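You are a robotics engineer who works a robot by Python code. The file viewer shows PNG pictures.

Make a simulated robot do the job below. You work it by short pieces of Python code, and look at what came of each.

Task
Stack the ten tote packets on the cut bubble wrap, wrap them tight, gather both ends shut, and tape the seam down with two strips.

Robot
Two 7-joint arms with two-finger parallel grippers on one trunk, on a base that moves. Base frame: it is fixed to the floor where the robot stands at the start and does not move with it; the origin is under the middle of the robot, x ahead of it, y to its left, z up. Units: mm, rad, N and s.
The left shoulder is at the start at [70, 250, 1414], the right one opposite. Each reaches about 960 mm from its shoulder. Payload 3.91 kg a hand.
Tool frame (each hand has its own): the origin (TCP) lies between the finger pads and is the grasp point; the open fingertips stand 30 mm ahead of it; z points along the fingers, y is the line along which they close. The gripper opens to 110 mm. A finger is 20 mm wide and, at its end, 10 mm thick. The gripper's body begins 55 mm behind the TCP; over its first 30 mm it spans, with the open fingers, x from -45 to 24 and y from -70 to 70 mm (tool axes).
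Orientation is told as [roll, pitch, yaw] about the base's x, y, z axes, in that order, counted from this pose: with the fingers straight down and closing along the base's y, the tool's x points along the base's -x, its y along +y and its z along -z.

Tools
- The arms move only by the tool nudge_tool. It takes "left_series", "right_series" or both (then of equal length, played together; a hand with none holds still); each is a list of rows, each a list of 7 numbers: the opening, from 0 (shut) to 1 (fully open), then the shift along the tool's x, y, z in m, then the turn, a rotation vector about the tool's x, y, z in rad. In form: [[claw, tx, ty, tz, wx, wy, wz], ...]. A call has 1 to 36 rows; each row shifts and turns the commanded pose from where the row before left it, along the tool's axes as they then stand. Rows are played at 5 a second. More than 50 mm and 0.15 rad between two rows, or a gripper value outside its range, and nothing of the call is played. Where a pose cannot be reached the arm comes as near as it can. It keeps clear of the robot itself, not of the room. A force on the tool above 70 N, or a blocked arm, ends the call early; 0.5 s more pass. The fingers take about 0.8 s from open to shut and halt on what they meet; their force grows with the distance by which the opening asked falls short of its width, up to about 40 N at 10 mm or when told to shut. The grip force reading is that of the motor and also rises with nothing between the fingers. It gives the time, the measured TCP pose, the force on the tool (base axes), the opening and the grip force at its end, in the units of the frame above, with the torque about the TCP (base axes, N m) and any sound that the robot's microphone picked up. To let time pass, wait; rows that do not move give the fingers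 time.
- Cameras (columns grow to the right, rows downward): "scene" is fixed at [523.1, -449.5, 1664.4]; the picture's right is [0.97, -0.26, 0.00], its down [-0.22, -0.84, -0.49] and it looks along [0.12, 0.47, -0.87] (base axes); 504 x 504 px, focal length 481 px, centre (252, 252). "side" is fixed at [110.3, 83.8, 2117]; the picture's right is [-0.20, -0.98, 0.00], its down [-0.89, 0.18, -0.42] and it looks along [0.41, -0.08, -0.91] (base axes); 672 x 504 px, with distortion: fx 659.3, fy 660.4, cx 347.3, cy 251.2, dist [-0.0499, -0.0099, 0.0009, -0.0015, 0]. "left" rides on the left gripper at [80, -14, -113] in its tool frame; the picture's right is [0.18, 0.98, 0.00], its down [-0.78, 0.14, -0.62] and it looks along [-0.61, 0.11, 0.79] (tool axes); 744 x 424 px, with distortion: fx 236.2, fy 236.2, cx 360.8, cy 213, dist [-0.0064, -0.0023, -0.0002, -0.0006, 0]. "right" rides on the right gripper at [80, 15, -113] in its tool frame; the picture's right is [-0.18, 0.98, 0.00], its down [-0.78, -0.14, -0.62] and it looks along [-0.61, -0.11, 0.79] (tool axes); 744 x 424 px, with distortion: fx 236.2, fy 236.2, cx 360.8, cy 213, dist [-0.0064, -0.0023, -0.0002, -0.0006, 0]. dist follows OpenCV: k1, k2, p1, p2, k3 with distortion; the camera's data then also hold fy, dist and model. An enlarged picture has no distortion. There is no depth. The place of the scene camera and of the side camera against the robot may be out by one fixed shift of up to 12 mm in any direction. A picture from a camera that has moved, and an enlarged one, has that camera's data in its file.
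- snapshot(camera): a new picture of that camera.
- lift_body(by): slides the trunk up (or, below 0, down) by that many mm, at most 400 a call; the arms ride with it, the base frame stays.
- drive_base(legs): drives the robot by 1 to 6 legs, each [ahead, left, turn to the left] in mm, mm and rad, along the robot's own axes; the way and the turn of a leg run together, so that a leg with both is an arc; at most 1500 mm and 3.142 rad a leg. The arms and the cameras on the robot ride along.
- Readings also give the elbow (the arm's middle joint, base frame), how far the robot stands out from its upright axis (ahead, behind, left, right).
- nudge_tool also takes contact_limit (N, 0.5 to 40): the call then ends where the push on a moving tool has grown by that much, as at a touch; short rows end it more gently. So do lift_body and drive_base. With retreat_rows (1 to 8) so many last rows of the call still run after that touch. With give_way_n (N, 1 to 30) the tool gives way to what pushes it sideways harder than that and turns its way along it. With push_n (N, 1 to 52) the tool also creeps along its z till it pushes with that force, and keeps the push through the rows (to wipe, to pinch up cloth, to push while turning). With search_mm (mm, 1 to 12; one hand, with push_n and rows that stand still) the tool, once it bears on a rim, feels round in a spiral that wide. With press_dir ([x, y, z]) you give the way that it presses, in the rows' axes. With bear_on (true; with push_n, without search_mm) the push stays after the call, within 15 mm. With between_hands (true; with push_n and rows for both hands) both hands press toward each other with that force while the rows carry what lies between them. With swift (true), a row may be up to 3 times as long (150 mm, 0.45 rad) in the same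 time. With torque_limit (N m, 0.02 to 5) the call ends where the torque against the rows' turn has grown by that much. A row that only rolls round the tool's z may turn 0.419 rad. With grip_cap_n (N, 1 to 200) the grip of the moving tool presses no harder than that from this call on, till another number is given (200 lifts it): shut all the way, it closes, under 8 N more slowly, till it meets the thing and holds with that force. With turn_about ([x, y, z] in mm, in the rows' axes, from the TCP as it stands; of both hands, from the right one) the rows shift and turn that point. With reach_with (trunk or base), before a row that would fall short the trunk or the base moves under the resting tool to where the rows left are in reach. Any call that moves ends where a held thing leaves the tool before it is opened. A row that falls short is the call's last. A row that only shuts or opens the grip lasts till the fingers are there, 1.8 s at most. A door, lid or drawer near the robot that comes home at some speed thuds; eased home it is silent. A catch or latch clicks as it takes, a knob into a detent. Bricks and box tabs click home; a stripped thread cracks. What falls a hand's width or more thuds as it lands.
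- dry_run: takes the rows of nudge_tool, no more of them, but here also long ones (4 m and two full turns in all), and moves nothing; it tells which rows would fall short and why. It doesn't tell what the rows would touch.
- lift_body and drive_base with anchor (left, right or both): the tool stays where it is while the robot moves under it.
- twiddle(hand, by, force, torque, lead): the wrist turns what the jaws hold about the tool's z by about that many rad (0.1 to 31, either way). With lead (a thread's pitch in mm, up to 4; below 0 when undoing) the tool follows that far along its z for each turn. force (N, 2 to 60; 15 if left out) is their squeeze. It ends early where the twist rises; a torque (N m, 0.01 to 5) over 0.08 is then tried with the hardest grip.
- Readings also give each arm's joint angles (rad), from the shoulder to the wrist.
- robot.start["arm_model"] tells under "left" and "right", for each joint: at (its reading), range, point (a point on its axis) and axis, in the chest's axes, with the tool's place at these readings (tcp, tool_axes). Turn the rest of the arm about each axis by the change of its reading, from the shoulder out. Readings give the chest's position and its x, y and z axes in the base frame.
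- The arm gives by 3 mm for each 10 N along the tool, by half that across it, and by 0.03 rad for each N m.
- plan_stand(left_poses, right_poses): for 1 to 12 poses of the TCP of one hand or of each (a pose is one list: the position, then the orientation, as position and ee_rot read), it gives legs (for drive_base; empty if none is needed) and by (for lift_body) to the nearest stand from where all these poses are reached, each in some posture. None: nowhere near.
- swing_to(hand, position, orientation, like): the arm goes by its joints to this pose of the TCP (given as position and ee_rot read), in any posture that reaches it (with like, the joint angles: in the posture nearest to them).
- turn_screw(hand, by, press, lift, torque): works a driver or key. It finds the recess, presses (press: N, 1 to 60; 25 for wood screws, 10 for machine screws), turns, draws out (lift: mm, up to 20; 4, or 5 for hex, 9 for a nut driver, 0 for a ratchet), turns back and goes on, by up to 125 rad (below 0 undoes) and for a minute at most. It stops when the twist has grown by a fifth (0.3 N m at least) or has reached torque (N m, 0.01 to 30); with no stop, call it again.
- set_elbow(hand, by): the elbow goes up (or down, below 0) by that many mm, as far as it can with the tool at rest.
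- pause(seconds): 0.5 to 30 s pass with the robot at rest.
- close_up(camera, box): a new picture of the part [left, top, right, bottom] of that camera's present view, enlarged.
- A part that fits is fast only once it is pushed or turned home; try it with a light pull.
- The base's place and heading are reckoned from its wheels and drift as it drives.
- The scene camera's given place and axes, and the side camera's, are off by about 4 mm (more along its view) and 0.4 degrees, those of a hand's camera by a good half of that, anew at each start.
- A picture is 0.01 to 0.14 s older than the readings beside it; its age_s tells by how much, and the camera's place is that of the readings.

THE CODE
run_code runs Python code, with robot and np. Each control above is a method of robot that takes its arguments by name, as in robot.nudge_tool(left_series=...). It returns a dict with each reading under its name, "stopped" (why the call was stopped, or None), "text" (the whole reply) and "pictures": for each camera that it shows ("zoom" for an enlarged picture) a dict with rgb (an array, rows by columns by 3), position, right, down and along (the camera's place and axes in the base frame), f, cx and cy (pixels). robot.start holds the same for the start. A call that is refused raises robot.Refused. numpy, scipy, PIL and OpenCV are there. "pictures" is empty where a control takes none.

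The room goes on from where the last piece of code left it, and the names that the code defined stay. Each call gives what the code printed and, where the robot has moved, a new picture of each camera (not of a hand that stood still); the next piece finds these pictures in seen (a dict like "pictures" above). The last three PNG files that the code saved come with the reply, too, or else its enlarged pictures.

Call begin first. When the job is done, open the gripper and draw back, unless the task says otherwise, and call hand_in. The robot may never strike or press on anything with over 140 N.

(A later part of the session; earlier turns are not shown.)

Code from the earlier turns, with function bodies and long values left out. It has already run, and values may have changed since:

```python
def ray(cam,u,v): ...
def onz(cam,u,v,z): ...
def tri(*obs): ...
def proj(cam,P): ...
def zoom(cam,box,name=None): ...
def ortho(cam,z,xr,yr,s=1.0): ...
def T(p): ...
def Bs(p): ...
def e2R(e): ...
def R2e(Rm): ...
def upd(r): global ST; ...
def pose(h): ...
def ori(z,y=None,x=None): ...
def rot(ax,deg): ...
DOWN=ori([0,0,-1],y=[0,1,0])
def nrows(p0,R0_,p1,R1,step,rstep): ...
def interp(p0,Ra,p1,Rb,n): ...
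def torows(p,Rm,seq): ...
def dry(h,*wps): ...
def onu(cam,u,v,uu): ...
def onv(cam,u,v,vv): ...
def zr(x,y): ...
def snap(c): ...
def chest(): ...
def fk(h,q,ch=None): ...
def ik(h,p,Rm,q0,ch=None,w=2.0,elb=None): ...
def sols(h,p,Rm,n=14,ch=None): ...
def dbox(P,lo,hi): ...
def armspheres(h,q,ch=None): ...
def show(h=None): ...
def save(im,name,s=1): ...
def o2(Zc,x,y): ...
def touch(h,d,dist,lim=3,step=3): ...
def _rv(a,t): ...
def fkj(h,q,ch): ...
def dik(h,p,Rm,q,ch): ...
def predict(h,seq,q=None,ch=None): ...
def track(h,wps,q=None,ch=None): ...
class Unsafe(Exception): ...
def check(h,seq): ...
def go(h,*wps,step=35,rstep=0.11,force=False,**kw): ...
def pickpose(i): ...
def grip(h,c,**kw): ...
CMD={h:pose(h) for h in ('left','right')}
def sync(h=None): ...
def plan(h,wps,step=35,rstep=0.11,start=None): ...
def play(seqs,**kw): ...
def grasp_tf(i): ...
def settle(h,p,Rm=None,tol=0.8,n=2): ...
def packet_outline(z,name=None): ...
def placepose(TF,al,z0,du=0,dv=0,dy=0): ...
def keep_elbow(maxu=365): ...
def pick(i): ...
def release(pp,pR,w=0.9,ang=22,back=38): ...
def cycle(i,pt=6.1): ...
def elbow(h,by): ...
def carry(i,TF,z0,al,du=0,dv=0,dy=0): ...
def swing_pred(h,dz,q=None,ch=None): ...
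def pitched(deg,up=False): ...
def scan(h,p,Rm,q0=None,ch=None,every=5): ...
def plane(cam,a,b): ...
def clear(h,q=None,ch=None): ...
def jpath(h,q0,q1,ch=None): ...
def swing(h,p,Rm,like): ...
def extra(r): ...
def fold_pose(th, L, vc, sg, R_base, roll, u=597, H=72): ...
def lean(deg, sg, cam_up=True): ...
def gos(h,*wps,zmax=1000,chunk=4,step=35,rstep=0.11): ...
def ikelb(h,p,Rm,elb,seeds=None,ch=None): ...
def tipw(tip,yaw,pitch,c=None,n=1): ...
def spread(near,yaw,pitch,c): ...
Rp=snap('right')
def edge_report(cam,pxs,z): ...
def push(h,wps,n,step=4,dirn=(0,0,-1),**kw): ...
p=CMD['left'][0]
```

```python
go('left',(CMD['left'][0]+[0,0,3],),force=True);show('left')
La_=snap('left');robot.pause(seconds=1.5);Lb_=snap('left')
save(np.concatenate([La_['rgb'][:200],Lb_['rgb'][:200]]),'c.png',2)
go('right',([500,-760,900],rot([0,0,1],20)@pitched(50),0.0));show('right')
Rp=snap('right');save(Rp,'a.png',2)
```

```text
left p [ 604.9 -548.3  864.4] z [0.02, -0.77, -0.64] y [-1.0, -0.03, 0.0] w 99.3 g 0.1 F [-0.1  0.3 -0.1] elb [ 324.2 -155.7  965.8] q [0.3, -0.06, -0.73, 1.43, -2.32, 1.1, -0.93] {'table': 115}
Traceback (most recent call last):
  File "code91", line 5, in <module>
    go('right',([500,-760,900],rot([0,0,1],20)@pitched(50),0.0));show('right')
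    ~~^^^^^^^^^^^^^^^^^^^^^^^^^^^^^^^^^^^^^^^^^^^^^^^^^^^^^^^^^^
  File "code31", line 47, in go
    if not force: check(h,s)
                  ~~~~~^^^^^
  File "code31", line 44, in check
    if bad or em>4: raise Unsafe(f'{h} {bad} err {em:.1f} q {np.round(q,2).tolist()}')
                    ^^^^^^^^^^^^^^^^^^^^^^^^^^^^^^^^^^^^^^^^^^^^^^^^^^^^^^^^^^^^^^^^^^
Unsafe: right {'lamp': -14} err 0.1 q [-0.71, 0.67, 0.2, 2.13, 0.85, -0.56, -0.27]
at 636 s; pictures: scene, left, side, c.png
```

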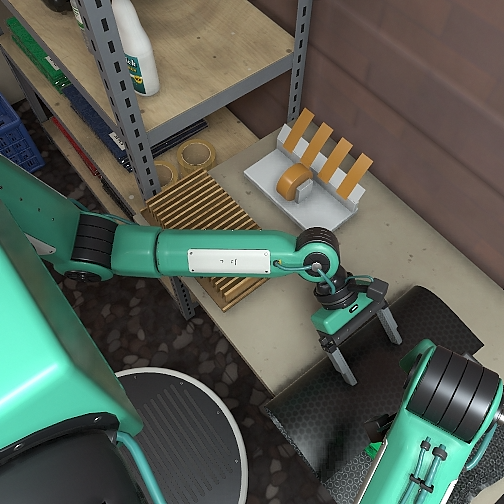

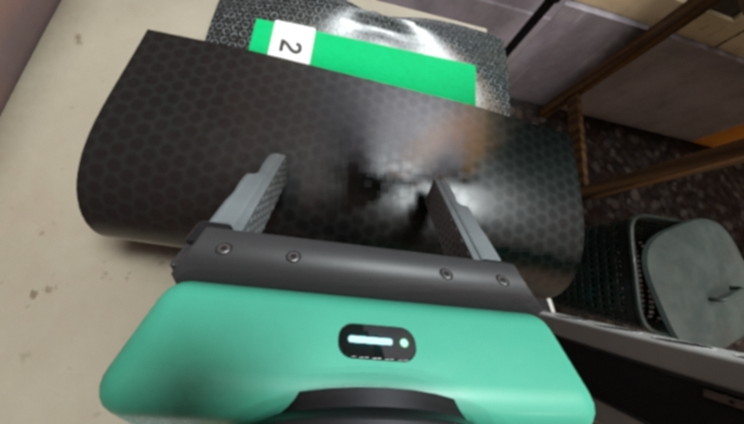

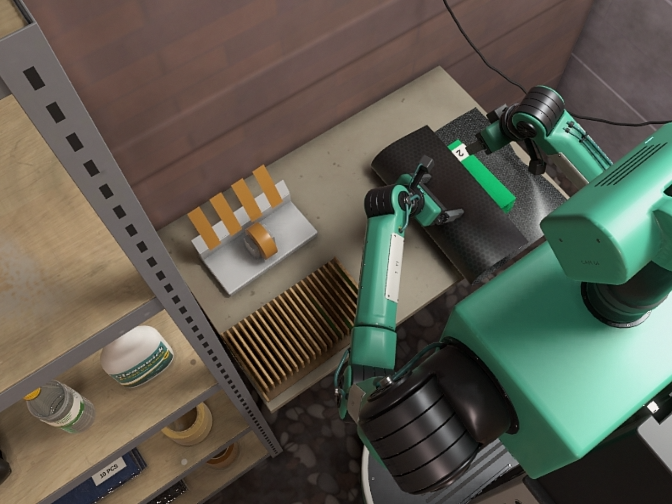

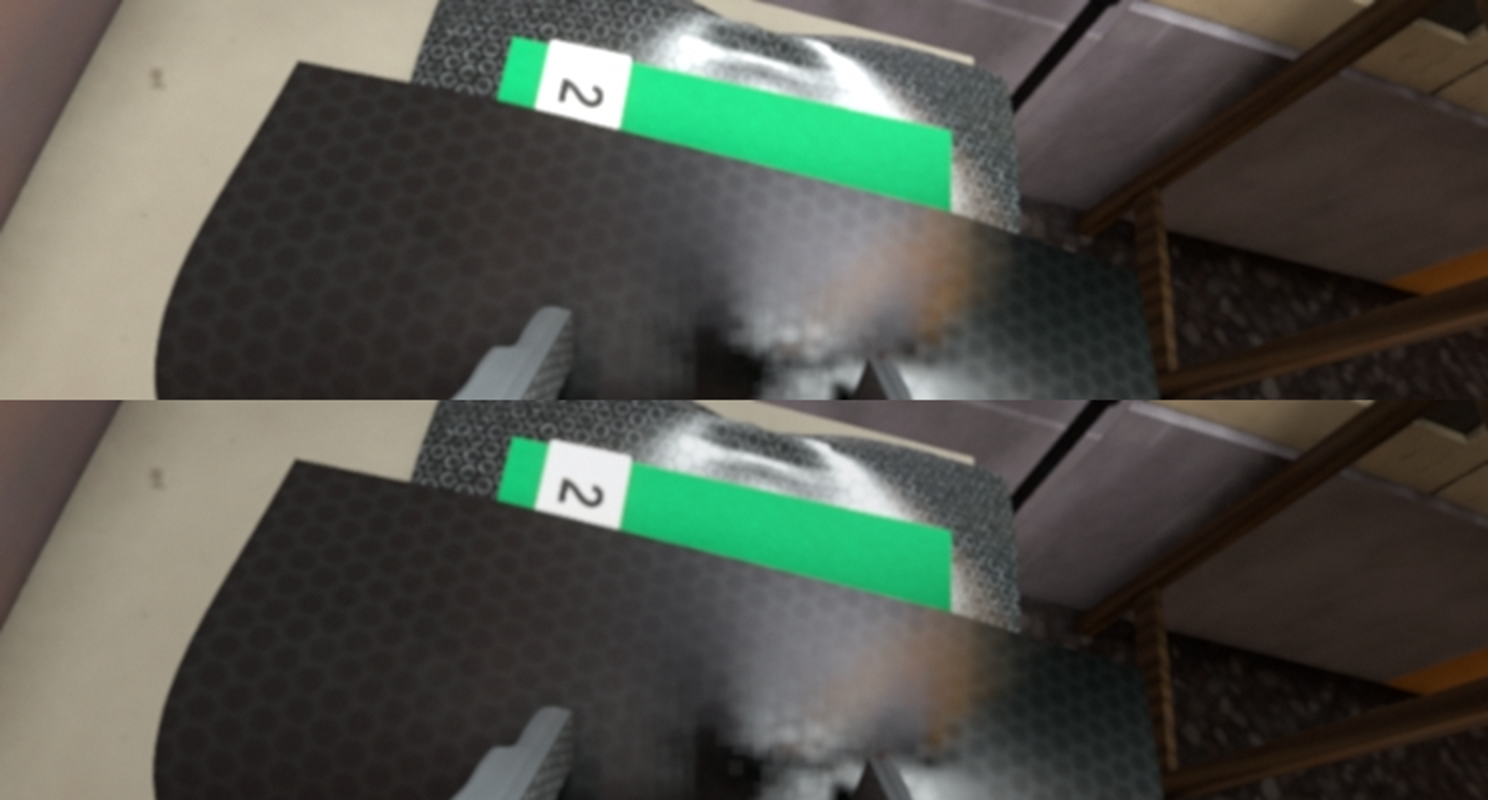

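```python
gos('right',([540,-720,920],pitched(38),0.0),([490,-700,880],rot([0,0,1],-8)@pitched(50)),zmax=965);show('right')
Rp=snap('right');save(Rp,'a.png',2)
```

```text
right p [ 491.  -699.9  880.7] z [0.76, -0.11, -0.64] y [0.14, 0.99, 0.0] w 0.0 g 30.9 F [-0.7  0.1  0.1] elb [ -16.3 -597.1 1000.6] q [-0.6, -0.06, 0.22, 2.23, 0.16, -0.75, -0.12] {}
at 640 s; pictures: scene, right, side, a.png
```

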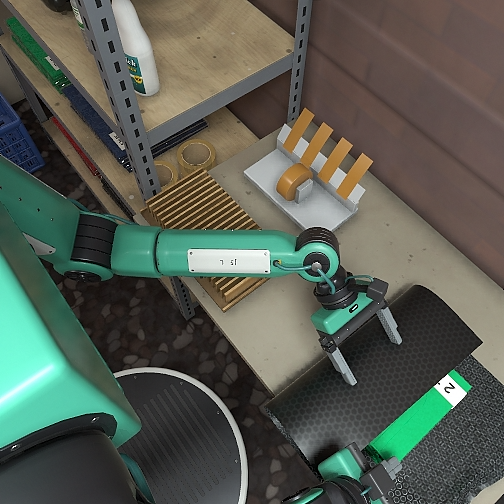

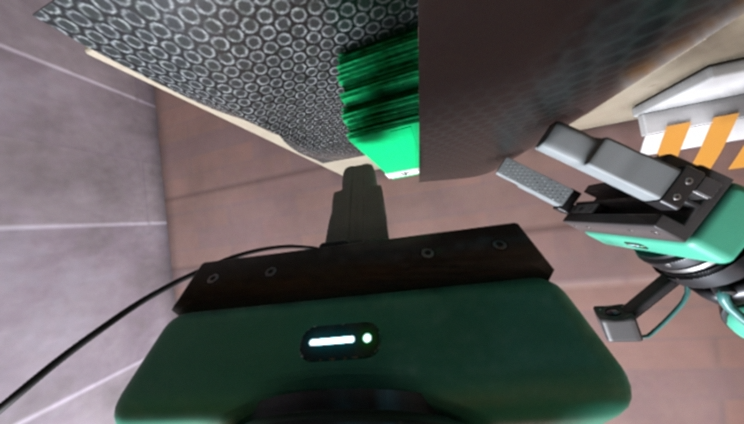

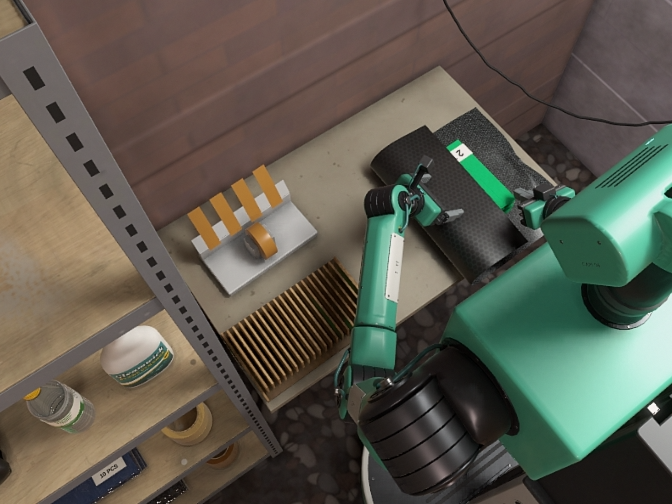

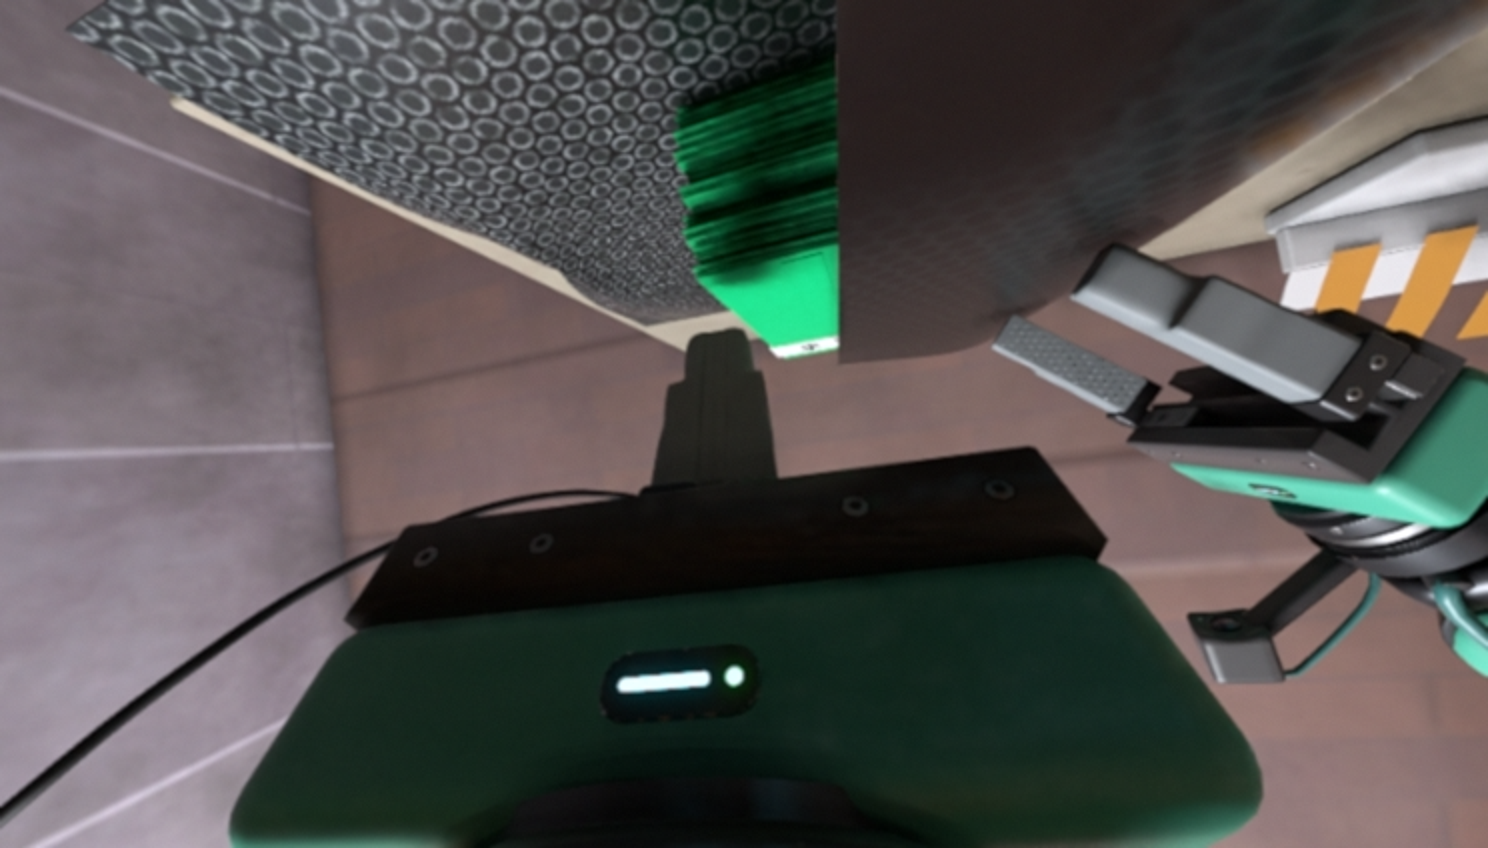

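```python
print('NR top',onu(*o2(Rp,696,272),510),'NR bot',onu(*o2(Rp,680,110),510),'FR top',onu(*o2(Rp,777,357),706),'sheet NR',T(onz(*o2(Rp,68,29),762)))
print('flap edge',onu(*o2(Rp,839,363),785))
RD=rot([1,0,0],5)@rot([0,0,1],1.5)@DOWN
print(RD[:,2],RD[:,1])
w=[([560,-730,900],pitched(20),0.16),([607,-728,870],RD),([607,-724,803],)]
track('right',w)
gos('right',*w,zmax=975);show('right')
Rp=snap('right');save(Rp,'a.png',2)
```

```text
NR top [ 510.  -707.2  829.4] NR bot [ 510.  -704.8  771.4] FR top [ 706.  -706.2  829.9] sheet NR [ 424.5 -840.2  762. ]
flap edge [ 785.  -661.7  831.5]
[ 0.   0.1 -1. ] [-0.   1.   0.1]
   [ 560. -730.  900.] err 0.0 [-0.16, 0.17, 0.21, 2.11, 0.25, -1.63, -0.09] elb [ 150.2 -690.1  949. ] wr [ 495.  -730.1 1078.6] {'cable': 113}
   [ 607. -728.  870.] err 0.0 [0.11, 0.21, 0.14, 1.78, 0.3, -1.92, -0.09] elb [ 253.7 -705.5  954.8] wr [ 607.  -744.6 1059.3] {'cable': 70}
   [ 607. -724.  803.] err 0.0 [0.08, 0.19, 0.12, 1.64, 0.27, -1.74, -0.12] elb [ 241.3 -697.3  951.3] wr [ 607.  -740.6  992.3] {'cable': 67, 'table': 86}
right p [ 609.7 -726.8  806.9] z [0.01, 0.09, -1.0] y [-0.03, 1.0, 0.09] w 17.5 g 0.1 F [ 0.7 -3.4  8.1] elb [ 237.7 -686.7  951.1] q [0.08, 0.17, 0.16, 1.66, 0.25, -1.76, -0.15] {'cable': 68, 'table': 91}
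at 645 s; pictures: scene, right, side, a.png
```

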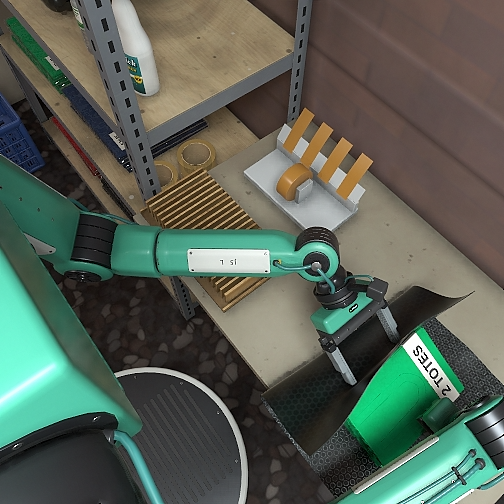

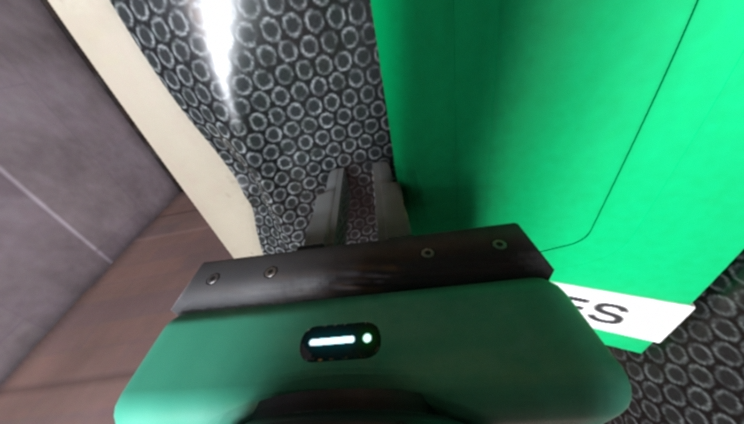

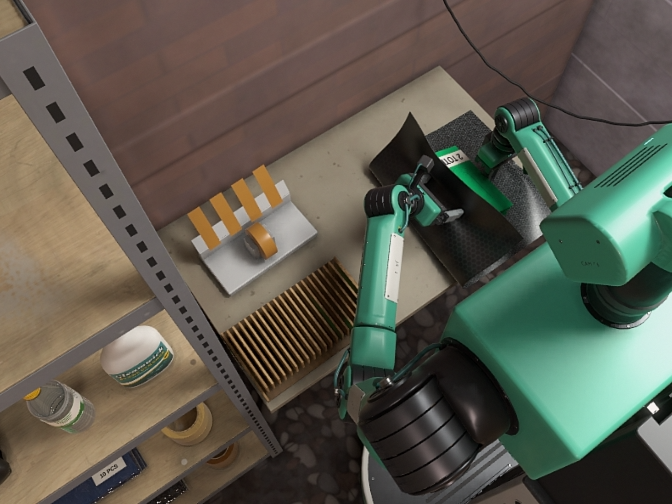

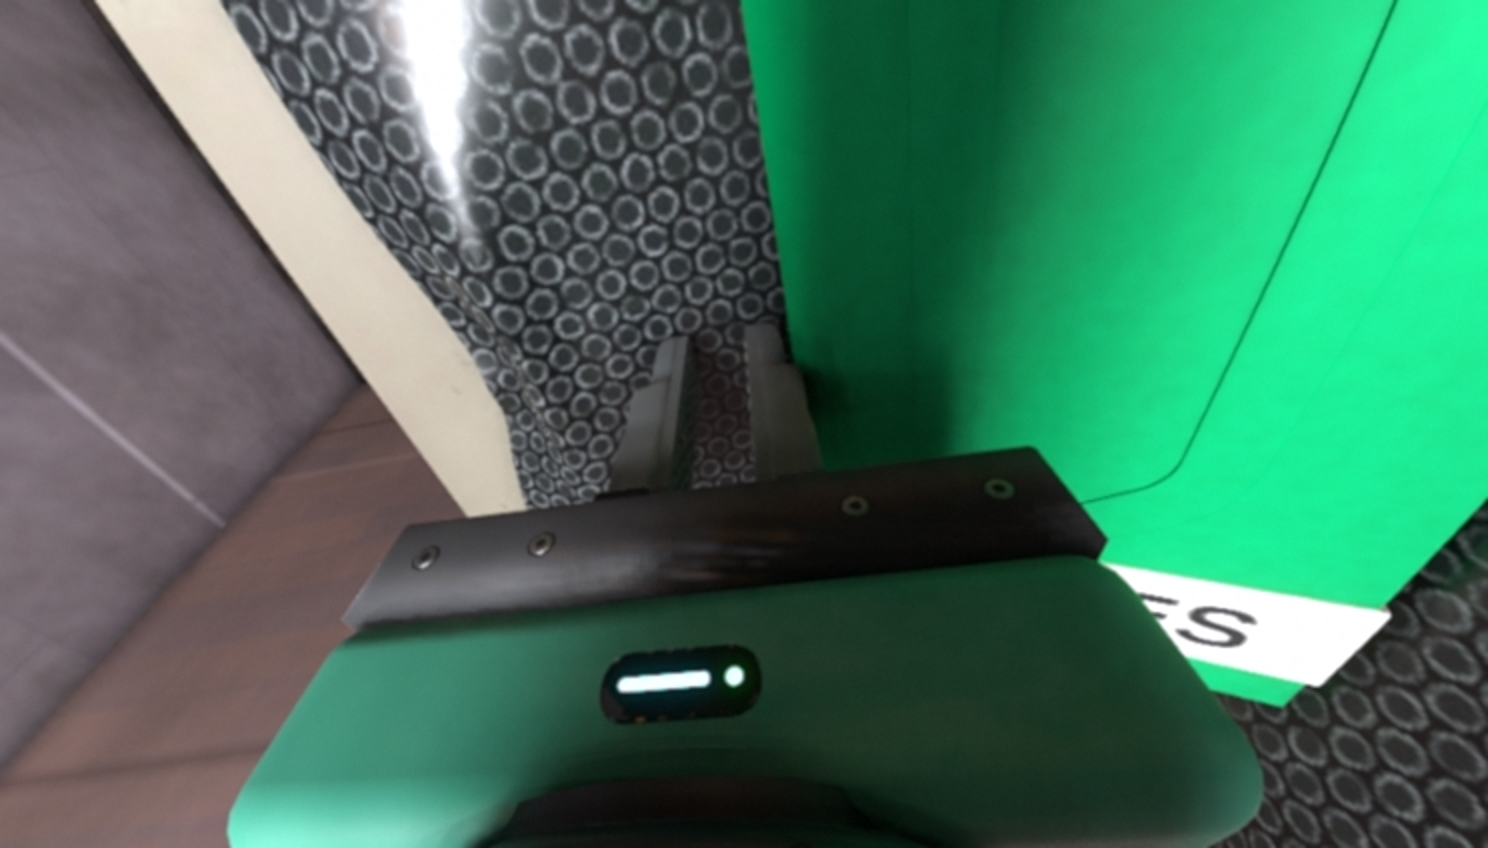

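```python
save(snap('left'),'a.png')
go('right',([609,-740,812],),([607,-745,850],),step=8);robot.pause(seconds=1);show()
save(snap('left'),'b.png')
gos('right',([540,-720,900],pitched(38),0.0),([470,-690,880],rot([0,0,1],-8)@pitched(50)),zmax=965)
Rp=snap('right');save(Rp,'c.png',2)
```

```text
left p [ 605.1 -549.3  867.1] z [0.02, -0.77, -0.64] y [-1.0, -0.03, -0.0] w 99.3 g 0.1 F [-0.2  0.1 -0.2] elb [ 324.  -155.5  965.7] q [0.3, -0.06, -0.73, 1.43, -2.32, 1.1, -0.93] {'table': 115}
right p [ 607.8 -744.9  850.5] z [0.0, 0.09, -1.0] y [-0.03, 1.0, 0.09] w 18.1 g 0.1 F [-0.1 -0.7 -0.2] elb [ 250.6 -700.2  956.1] q [0.09, 0.2, 0.18, 1.74, 0.28, -1.87, -0.16] {'cable': 52}
at 653 s; pictures: scene, right, side, a.png, b.png, c.png
```

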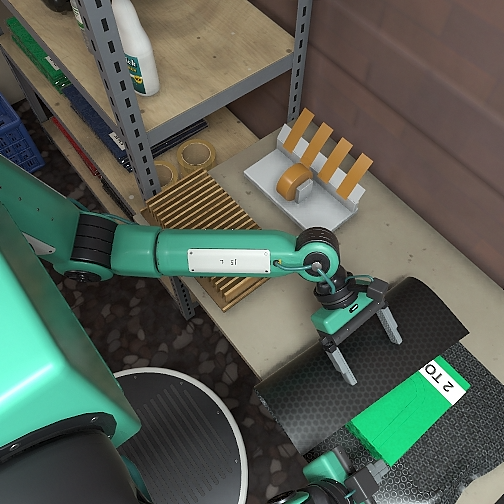

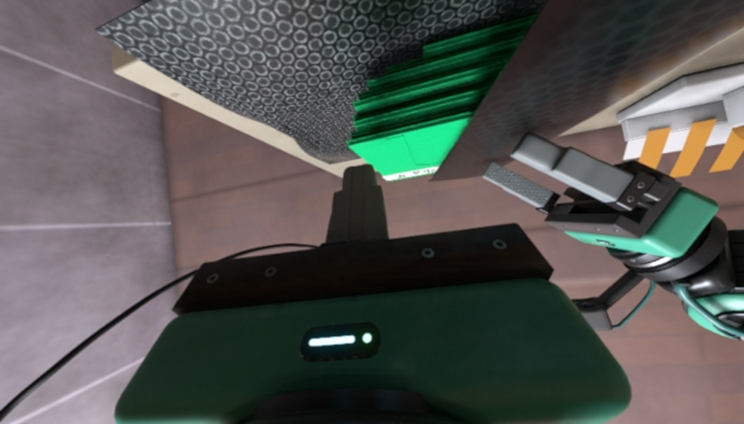

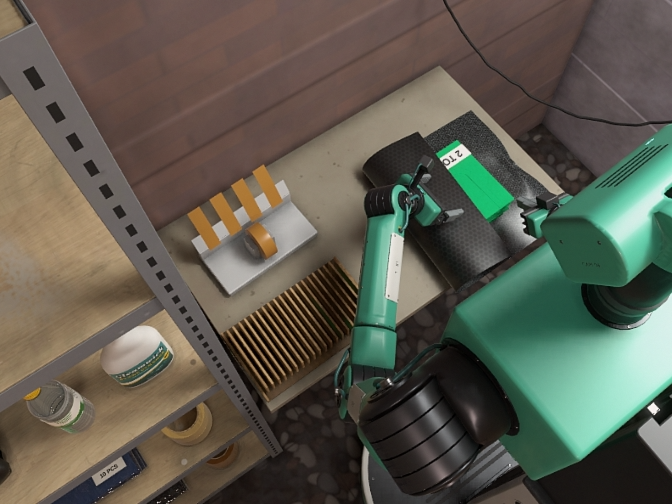

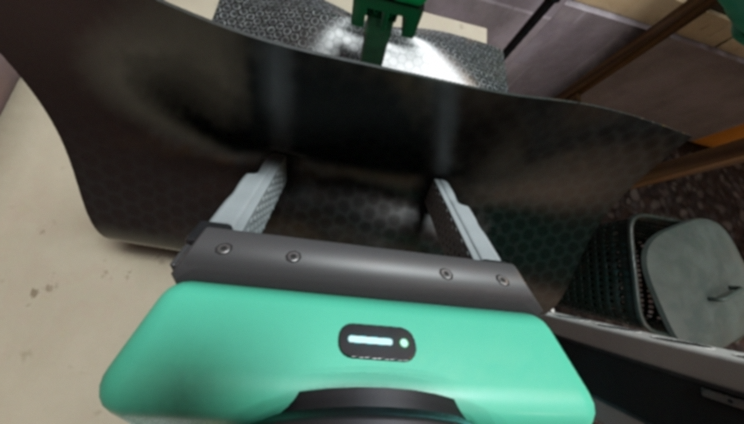

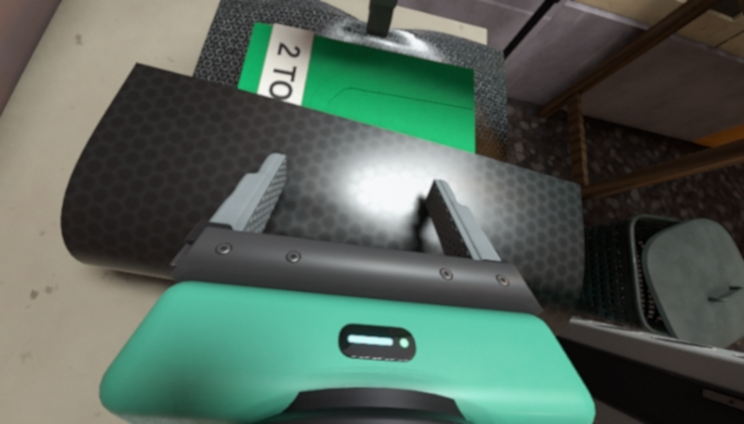

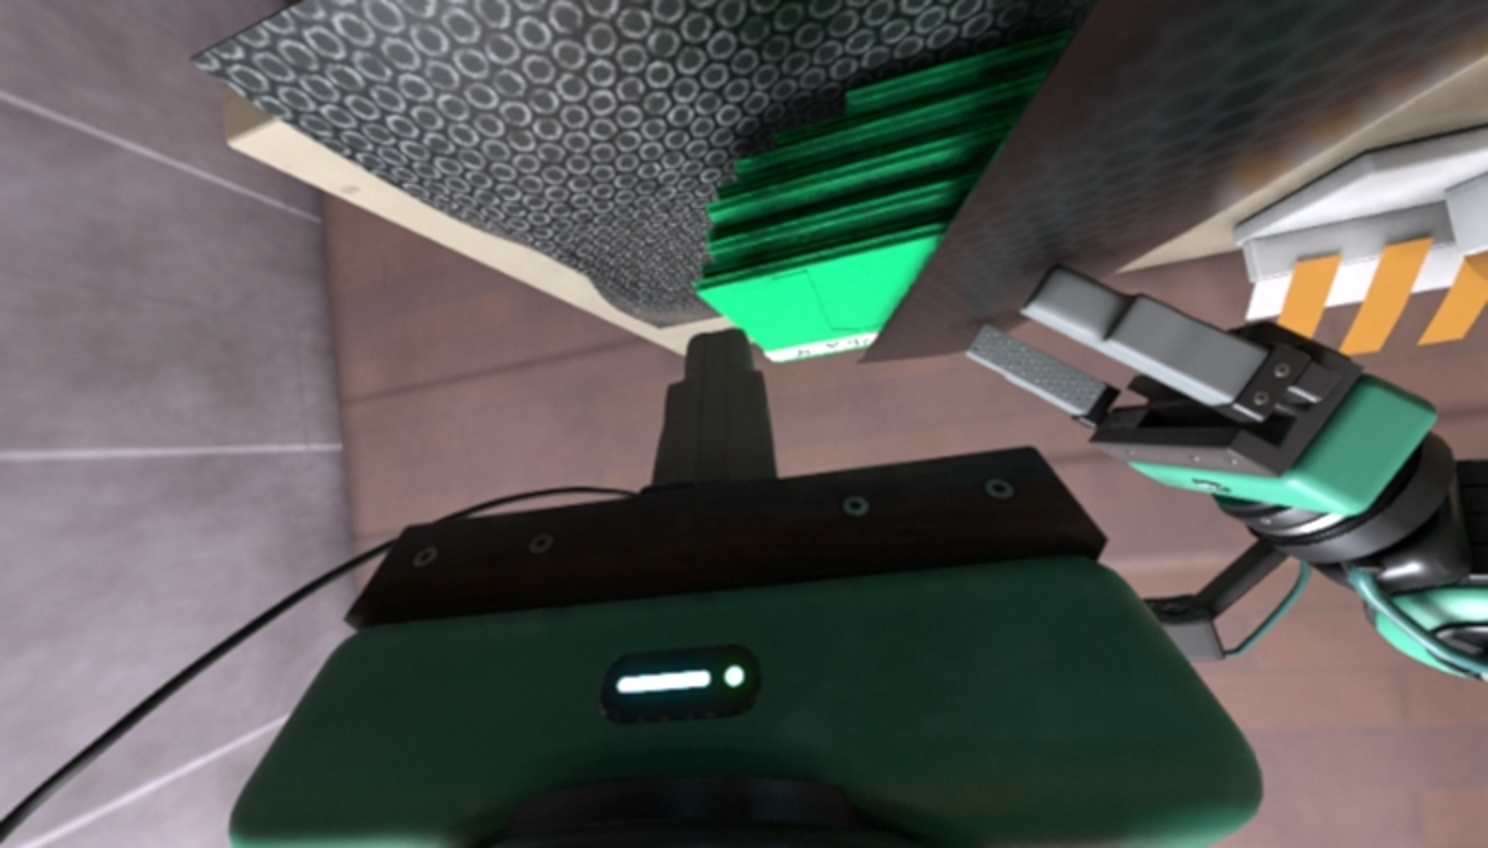

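```python
go('left',tipw([606,-545,858],-88.5,38),tipw([606,-500,850],-88.5,30),tipw([606,-450,830],-88.5,25),step=8)
go('left',tipw([606,-400,835],-88.5,22),tipw([600,-350,850],-88.5,18),tipw([590,-330,900],-88.5,20),step=12);robot.pause(seconds=2)
go('right',([440,-640,880],pitched(55)));show()
Rp=snap('right');save(Rp,'a.png',2);Lp=snap('left');save(Lp,'b.png',2)
```

```text
left p [ 591.1 -302.2  909.8] z [0.03, -0.94, -0.34] y [-1.0, -0.03, -0.0] w 99.3 g 0.0 F [-0.   0.2  0.3] elb [241.5  12.7 957.6] q [0.08, 0.35, -0.36, 1.73, -1.63, 1.21, -1.32] {'shelf': 42}
right p [ 438.3 -641.4  880.4] z [0.82, -0.0, -0.58] y [-0.0, 1.0, -0.0] w 0.0 g 30.8 F [0.7 0.3 0.8] elb [ -78.6 -585.9 1042.8] q [-0.8, -0.08, 0.12, 2.28, 0.27, -0.54, -0.3] {}
at 664 s; pictures: scene, right, left, side, a.png, b.png
```

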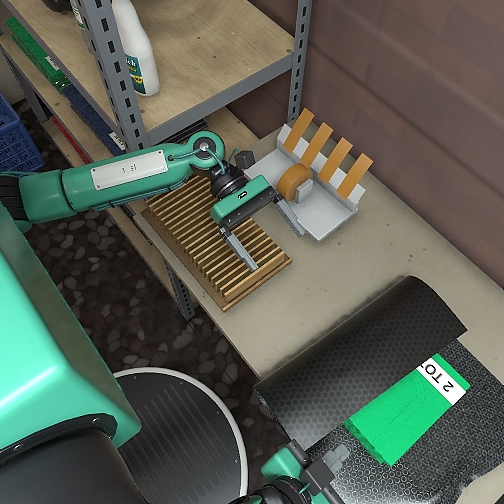

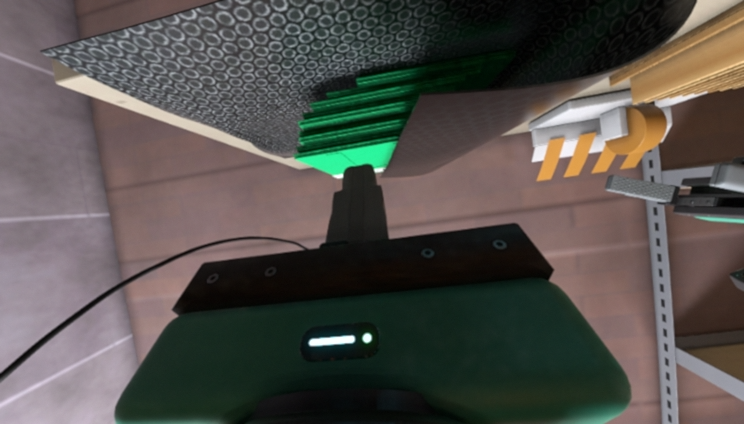

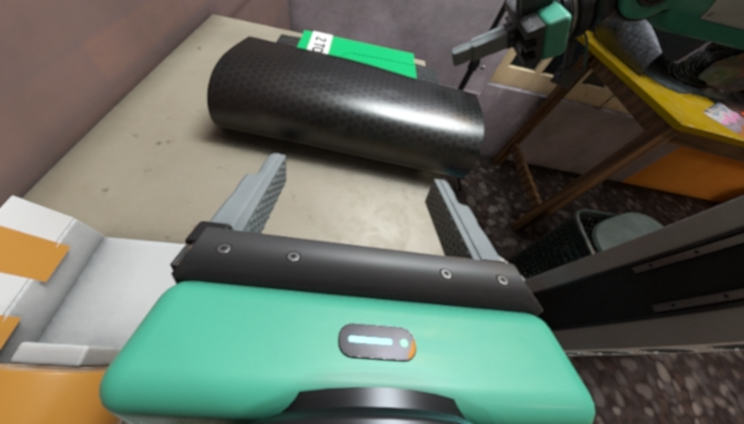

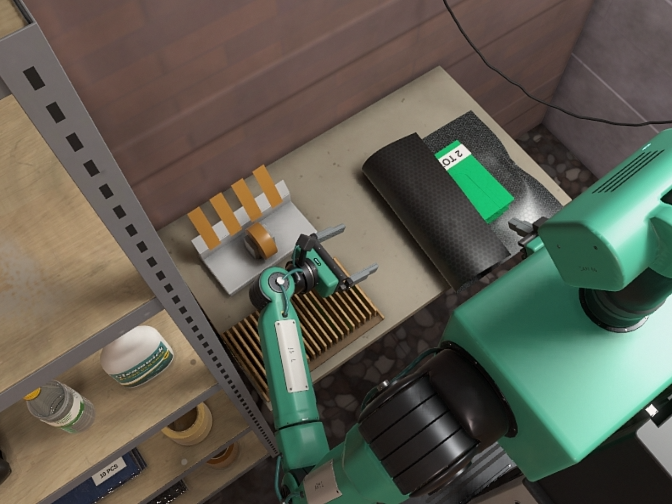

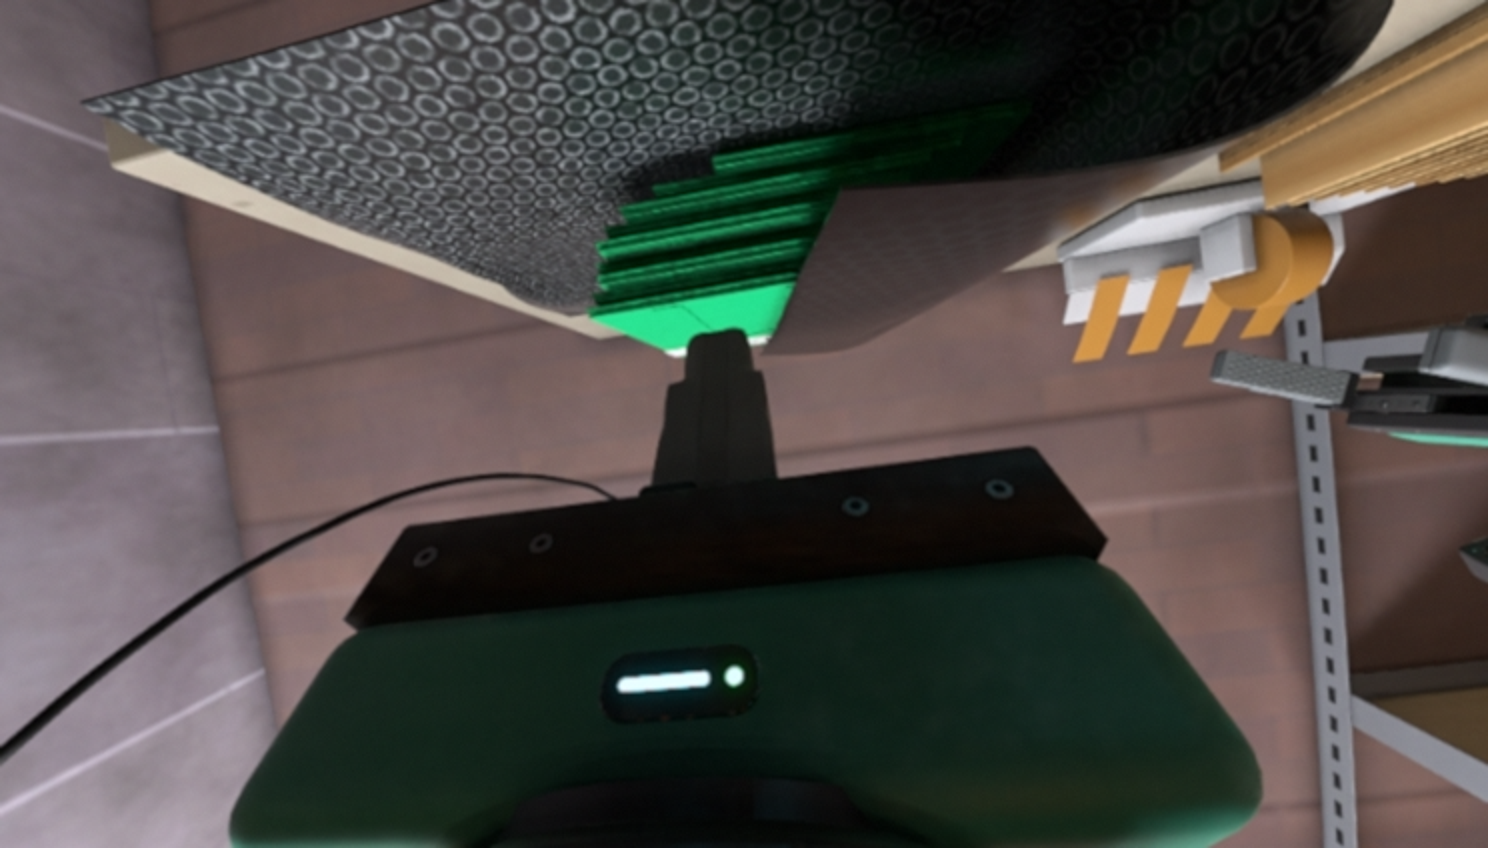

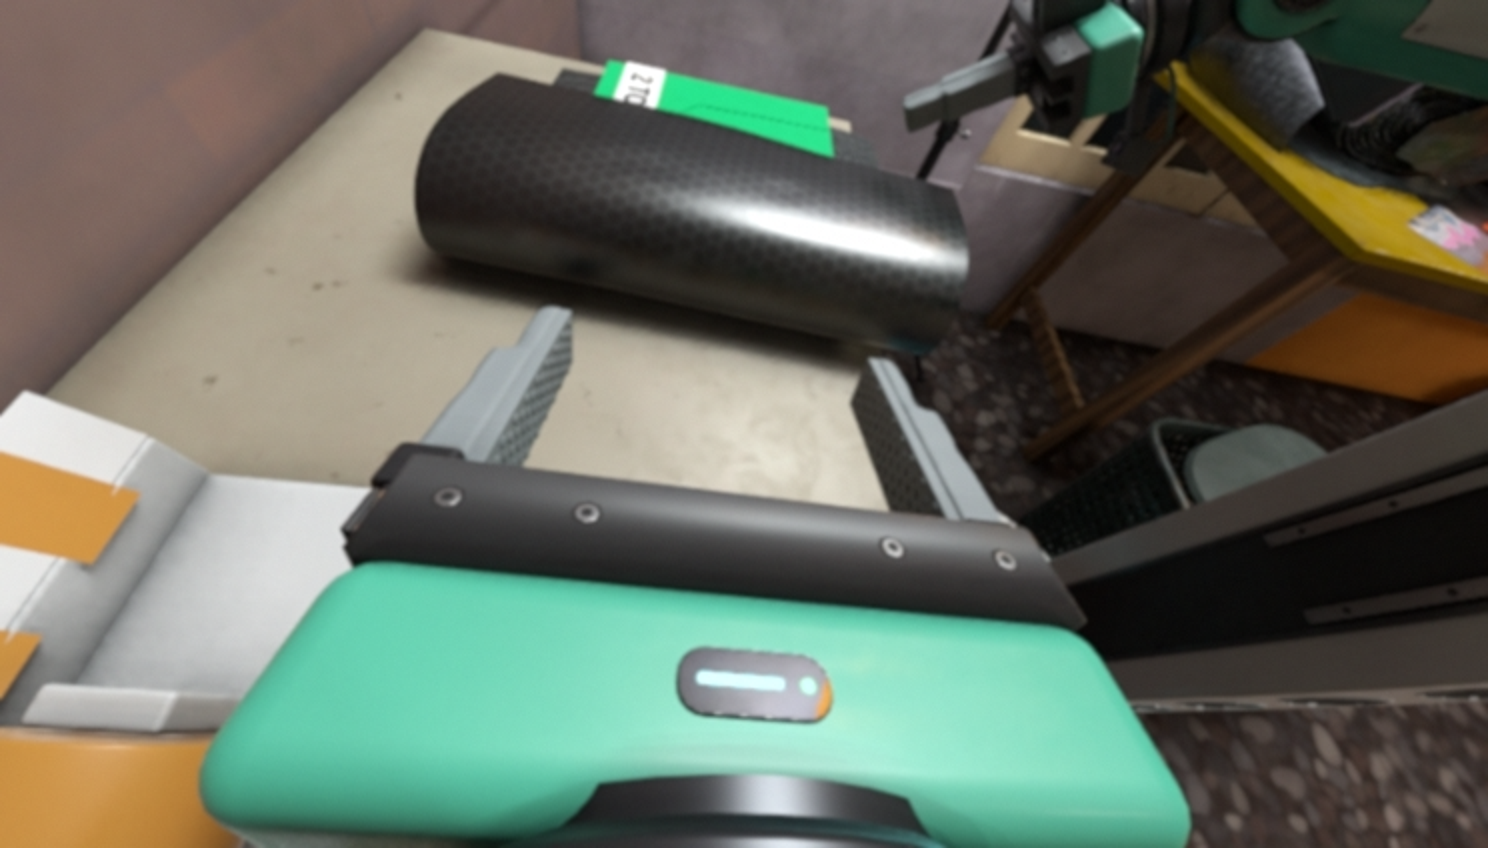

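```python
for n,a,b in [('top NR',(589,316),(828,107)),('top FR',(672,354),(607,61)),('flap N',(840,187),(955,187)),('flap F',(762,354),(497,74))]:
    p,e=tri(o2(Rp,*a),o2(Lp,*b));print(n,T(p),e)
for n,px in [('b1R',(714,158)),('b1L',(1030,104)),('b3R',(654,189)),('b4R',(620,210)),('b6R',(597,244))]: print(n,onu(*o2(Rp,*px),510))
print('sheet NR',T(onz(*o2(Rp,80,102),762)),'near',T(onz(*o2(Rp,445,2),762)),'loop',onu(*o2(Rp,1392,5),420),onu(*o2(Rp,1300,100),420),onu(*o2(Rp,1100,165),420))
Rs=snap('scene');print('scene sheet FR?',)
for cu in (True,False):
    print(cu);ikelb('left',np.array([606,-500,803.]),lean(0,1,cu),np.array([330,-80,1000.]),seeds=[(-2.6,1.5,-0.3),(-2.6,1.5,2.6),(0.5,-1.5,2.5),(0.5,-1.5,-0.5)])
```

```text
top NR [ 514.8 -705.3  829.5] [1.4, 1.4]
top FR [ 716.1 -707.2  826.1] [0.2, 0.2]
flap N [ 412.4 -605.3  834.8] [1.8, 1.8]
flap F [ 783.1 -628.6  832.5] [0.2, 0.2]
b1R [ 510.  -636.2  771.1]
b1L [ 510.  -504.6  774.8]
b3R [ 510.  -664.5  779.1]
b4R [ 510.  -681.2  785.3]
b6R [ 510.  -694.1  798.1]
sheet NR [ 420.4 -815.5  762. ] near [ 421.4 -697.   762. ] loop [ 420.  -476.6  812. ] [ 420.  -498.7  829.5] [ 420.  -543.1  836.2]
scene sheet FR?
True
     [0.53, -0.14, -1.04, 1.2, -2.75, 1.6, -0.56] elb [ 401.7 -190.9 1000.5] {'table': 91}
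     [0.53, -0.14, -1.04, 1.2, 0.39, -1.6, 2.58] elb [ 401.7 -190.9 1000.5] {'table': 91}
False
     [0.53, -0.14, -1.04, 1.2, -2.75, 1.6, 2.58] elb [ 401.7 -190.8 1000.5] {'table': 91}
     [0.53, -0.14, -1.04, 1.2, 0.39, -1.6, -0.56] elb [ 401.7 -190.8 1000.5] {'table': 91}
at 664 s; pictures: none, as the robot has not moved
```

```python
Rl=lean(45,1)
w=[([580,-370,960],Rl),([580,-370,960],Rl@rot([0,0,1],-90)),([580,-380,960],Rl@rot([0,0,1],-179.9)),([606,-430,900],rot([0,0,1],0.5)@lean(0,1,False)),([606,-440,795],),([606,-490,795],)]
q=track('left',w)
RV=rot([0,0,1],0.5)@lean(0,-1,False)
w2=[([520,-720,900],pitched(35),0.9),([590,-745,900],rot([0,0,1],45)@pitched(15)),([608,-745,880],RV),([608,-735,800],),([608,-650,800],)]
q=track('right',w2)
```

```text
[ 580. -370.  960.] err 0.0 [0.29, 0.32, -0.63, 1.93, -2.12, 1.39, -0.76] elb [318.5  -3.2 972.5] wr [ 580.  -235.7 1094.4] {'shelf': 52}
   [ 580. -370.  960.] err 0.2 [0.15, 0.06, -0.37, 1.93, -2.31, 1.64, 0.62] elb [ 269.6 -102.3  941.7] wr [ 580.  -235.6 1094.2] {'shelf': 77}
   [ 580. -380.  960.] err 0.3 [0.06, -0.32, -0.09, 1.93, -2.65, 1.89, 1.86] elb [ 235.4 -248.6  957.6] wr [ 579.8 -245.7 1094.3] {}
   [ 606. -430.  900.] err 0.0 [0.47, -0.04, -0.85, 1.58, -2.8, 1.91, 2.5] elb [ 384.6 -152.1  984.5] wr [ 605.9 -430.  1090. ] {}
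   [ 606. -440.  795.] err 0.0 [0.43, -0.04, -0.91, 1.34, -2.83, 1.64, 2.48] elb [ 370.8 -153.6  977.5] wr [ 605.9 -440.   985. ] {'table': 84}
   [ 606. -490.  795.] err 0.0 [0.48, -0.14, -0.97, 1.21, -2.82, 1.61, 2.53] elb [ 385.  -192.5  990.9] wr [ 605.9 -490.   985. ] {'table': 84}
   [ 520. -720.  900.] err 0.0 [-0.39, 0.08, 0.27, 2.25, 0.28, -1.29, -0.17] elb [  59.4 -656.6  957.7] wr [ 411.  -720.1 1055.7] {}
   [ 590. -745.  900.] err 0.0 [-0.03, 0.5, 0.07, 1.94, 0.69, -1.68, -0.63] elb [ 200.  -813.9  983.9] wr [ 555.3 -779.8 1083.5] {'cable': 74, 'lamp': 119}
   [ 608. -745.  880.] err 0.0 [0.16, 0.68, -0.29, 1.81, 0.7, -1.73, -1.21] elb [ 260.7 -866.4 1026.3] wr [ 608. -745. 1070.] {'lamp': 53, 'cable': 73}
   [ 608. -735.  800.] err 0.0 [0.13, 0.61, -0.35, 1.65, 0.62, -1.57, -1.25] elb [ 254.3 -844.  1008.3] wr [ 608. -735.  990.] {'lamp': 62, 'cable': 42, 'table': 89}
   [ 608. -650.  800.] err 0.0 [0.17, 0.49, -0.45, 1.69, 0.52, -1.63, -1.13] elb [ 270.  -801.7  986.1] wr [ 608. -650.  990.] {'lamp': 96, 'cable': 69, 'table': 89}
at 664 s; pictures: none, as the robot has not moved
```

```python
print(w); print(w2)
s=snap('scene'); s2=snap('side'); r=snap('right')
save(s['rgb'],'a.png',2); save(s2['rgb'],'b.png',2); save(r['rgb'],'c.png',2)
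```

```text
[([580, -370, 960], array([[ 0. , -1. ,  0. ],
       [-0.7, -0. , -0.7],
       [ 0.7,  0. , -0.7]])), ([580, -370, 960], array([[ 1. , -0. ,  0. ],
       [-0. , -0.7, -0.7],
       [ 0. ,  0.7, -0.7]])), ([580, -380, 960], array([[ 0. ,  1. ,  0. ],
       [ 0.7, -0. , -0.7],
       [-0.7,  0. , -0.7]])), ([606, -430, 900], array([[-0.,  1.,  0.],
       [ 1.,  0.,  0.],
       [ 0.,  0., -1.]])), ([606, -440, 795],), ([606, -490, 795],)]
[([520, -720, 900], array([[-0.8,  0. ,  0.6],
       [ 0. ,  1. ,  0. ],
       [-0.6,  0. , -0.8]]), 0.9), ([590, -745, 900], array([[-0.7, -0.7,  0.2],
       [-0.7,  0.7,  0.2],
       [-0.3,  0. , -1. ]])), ([608, -745, 880], array([[ 0., -1.,  0.],
       [-1., -0.,  0.],
       [ 0.,  0., -1.]])), ([608, -735, 800],), ([608, -650, 800],)]
at 664 s; pictures: a.png, b.png, c.png
```

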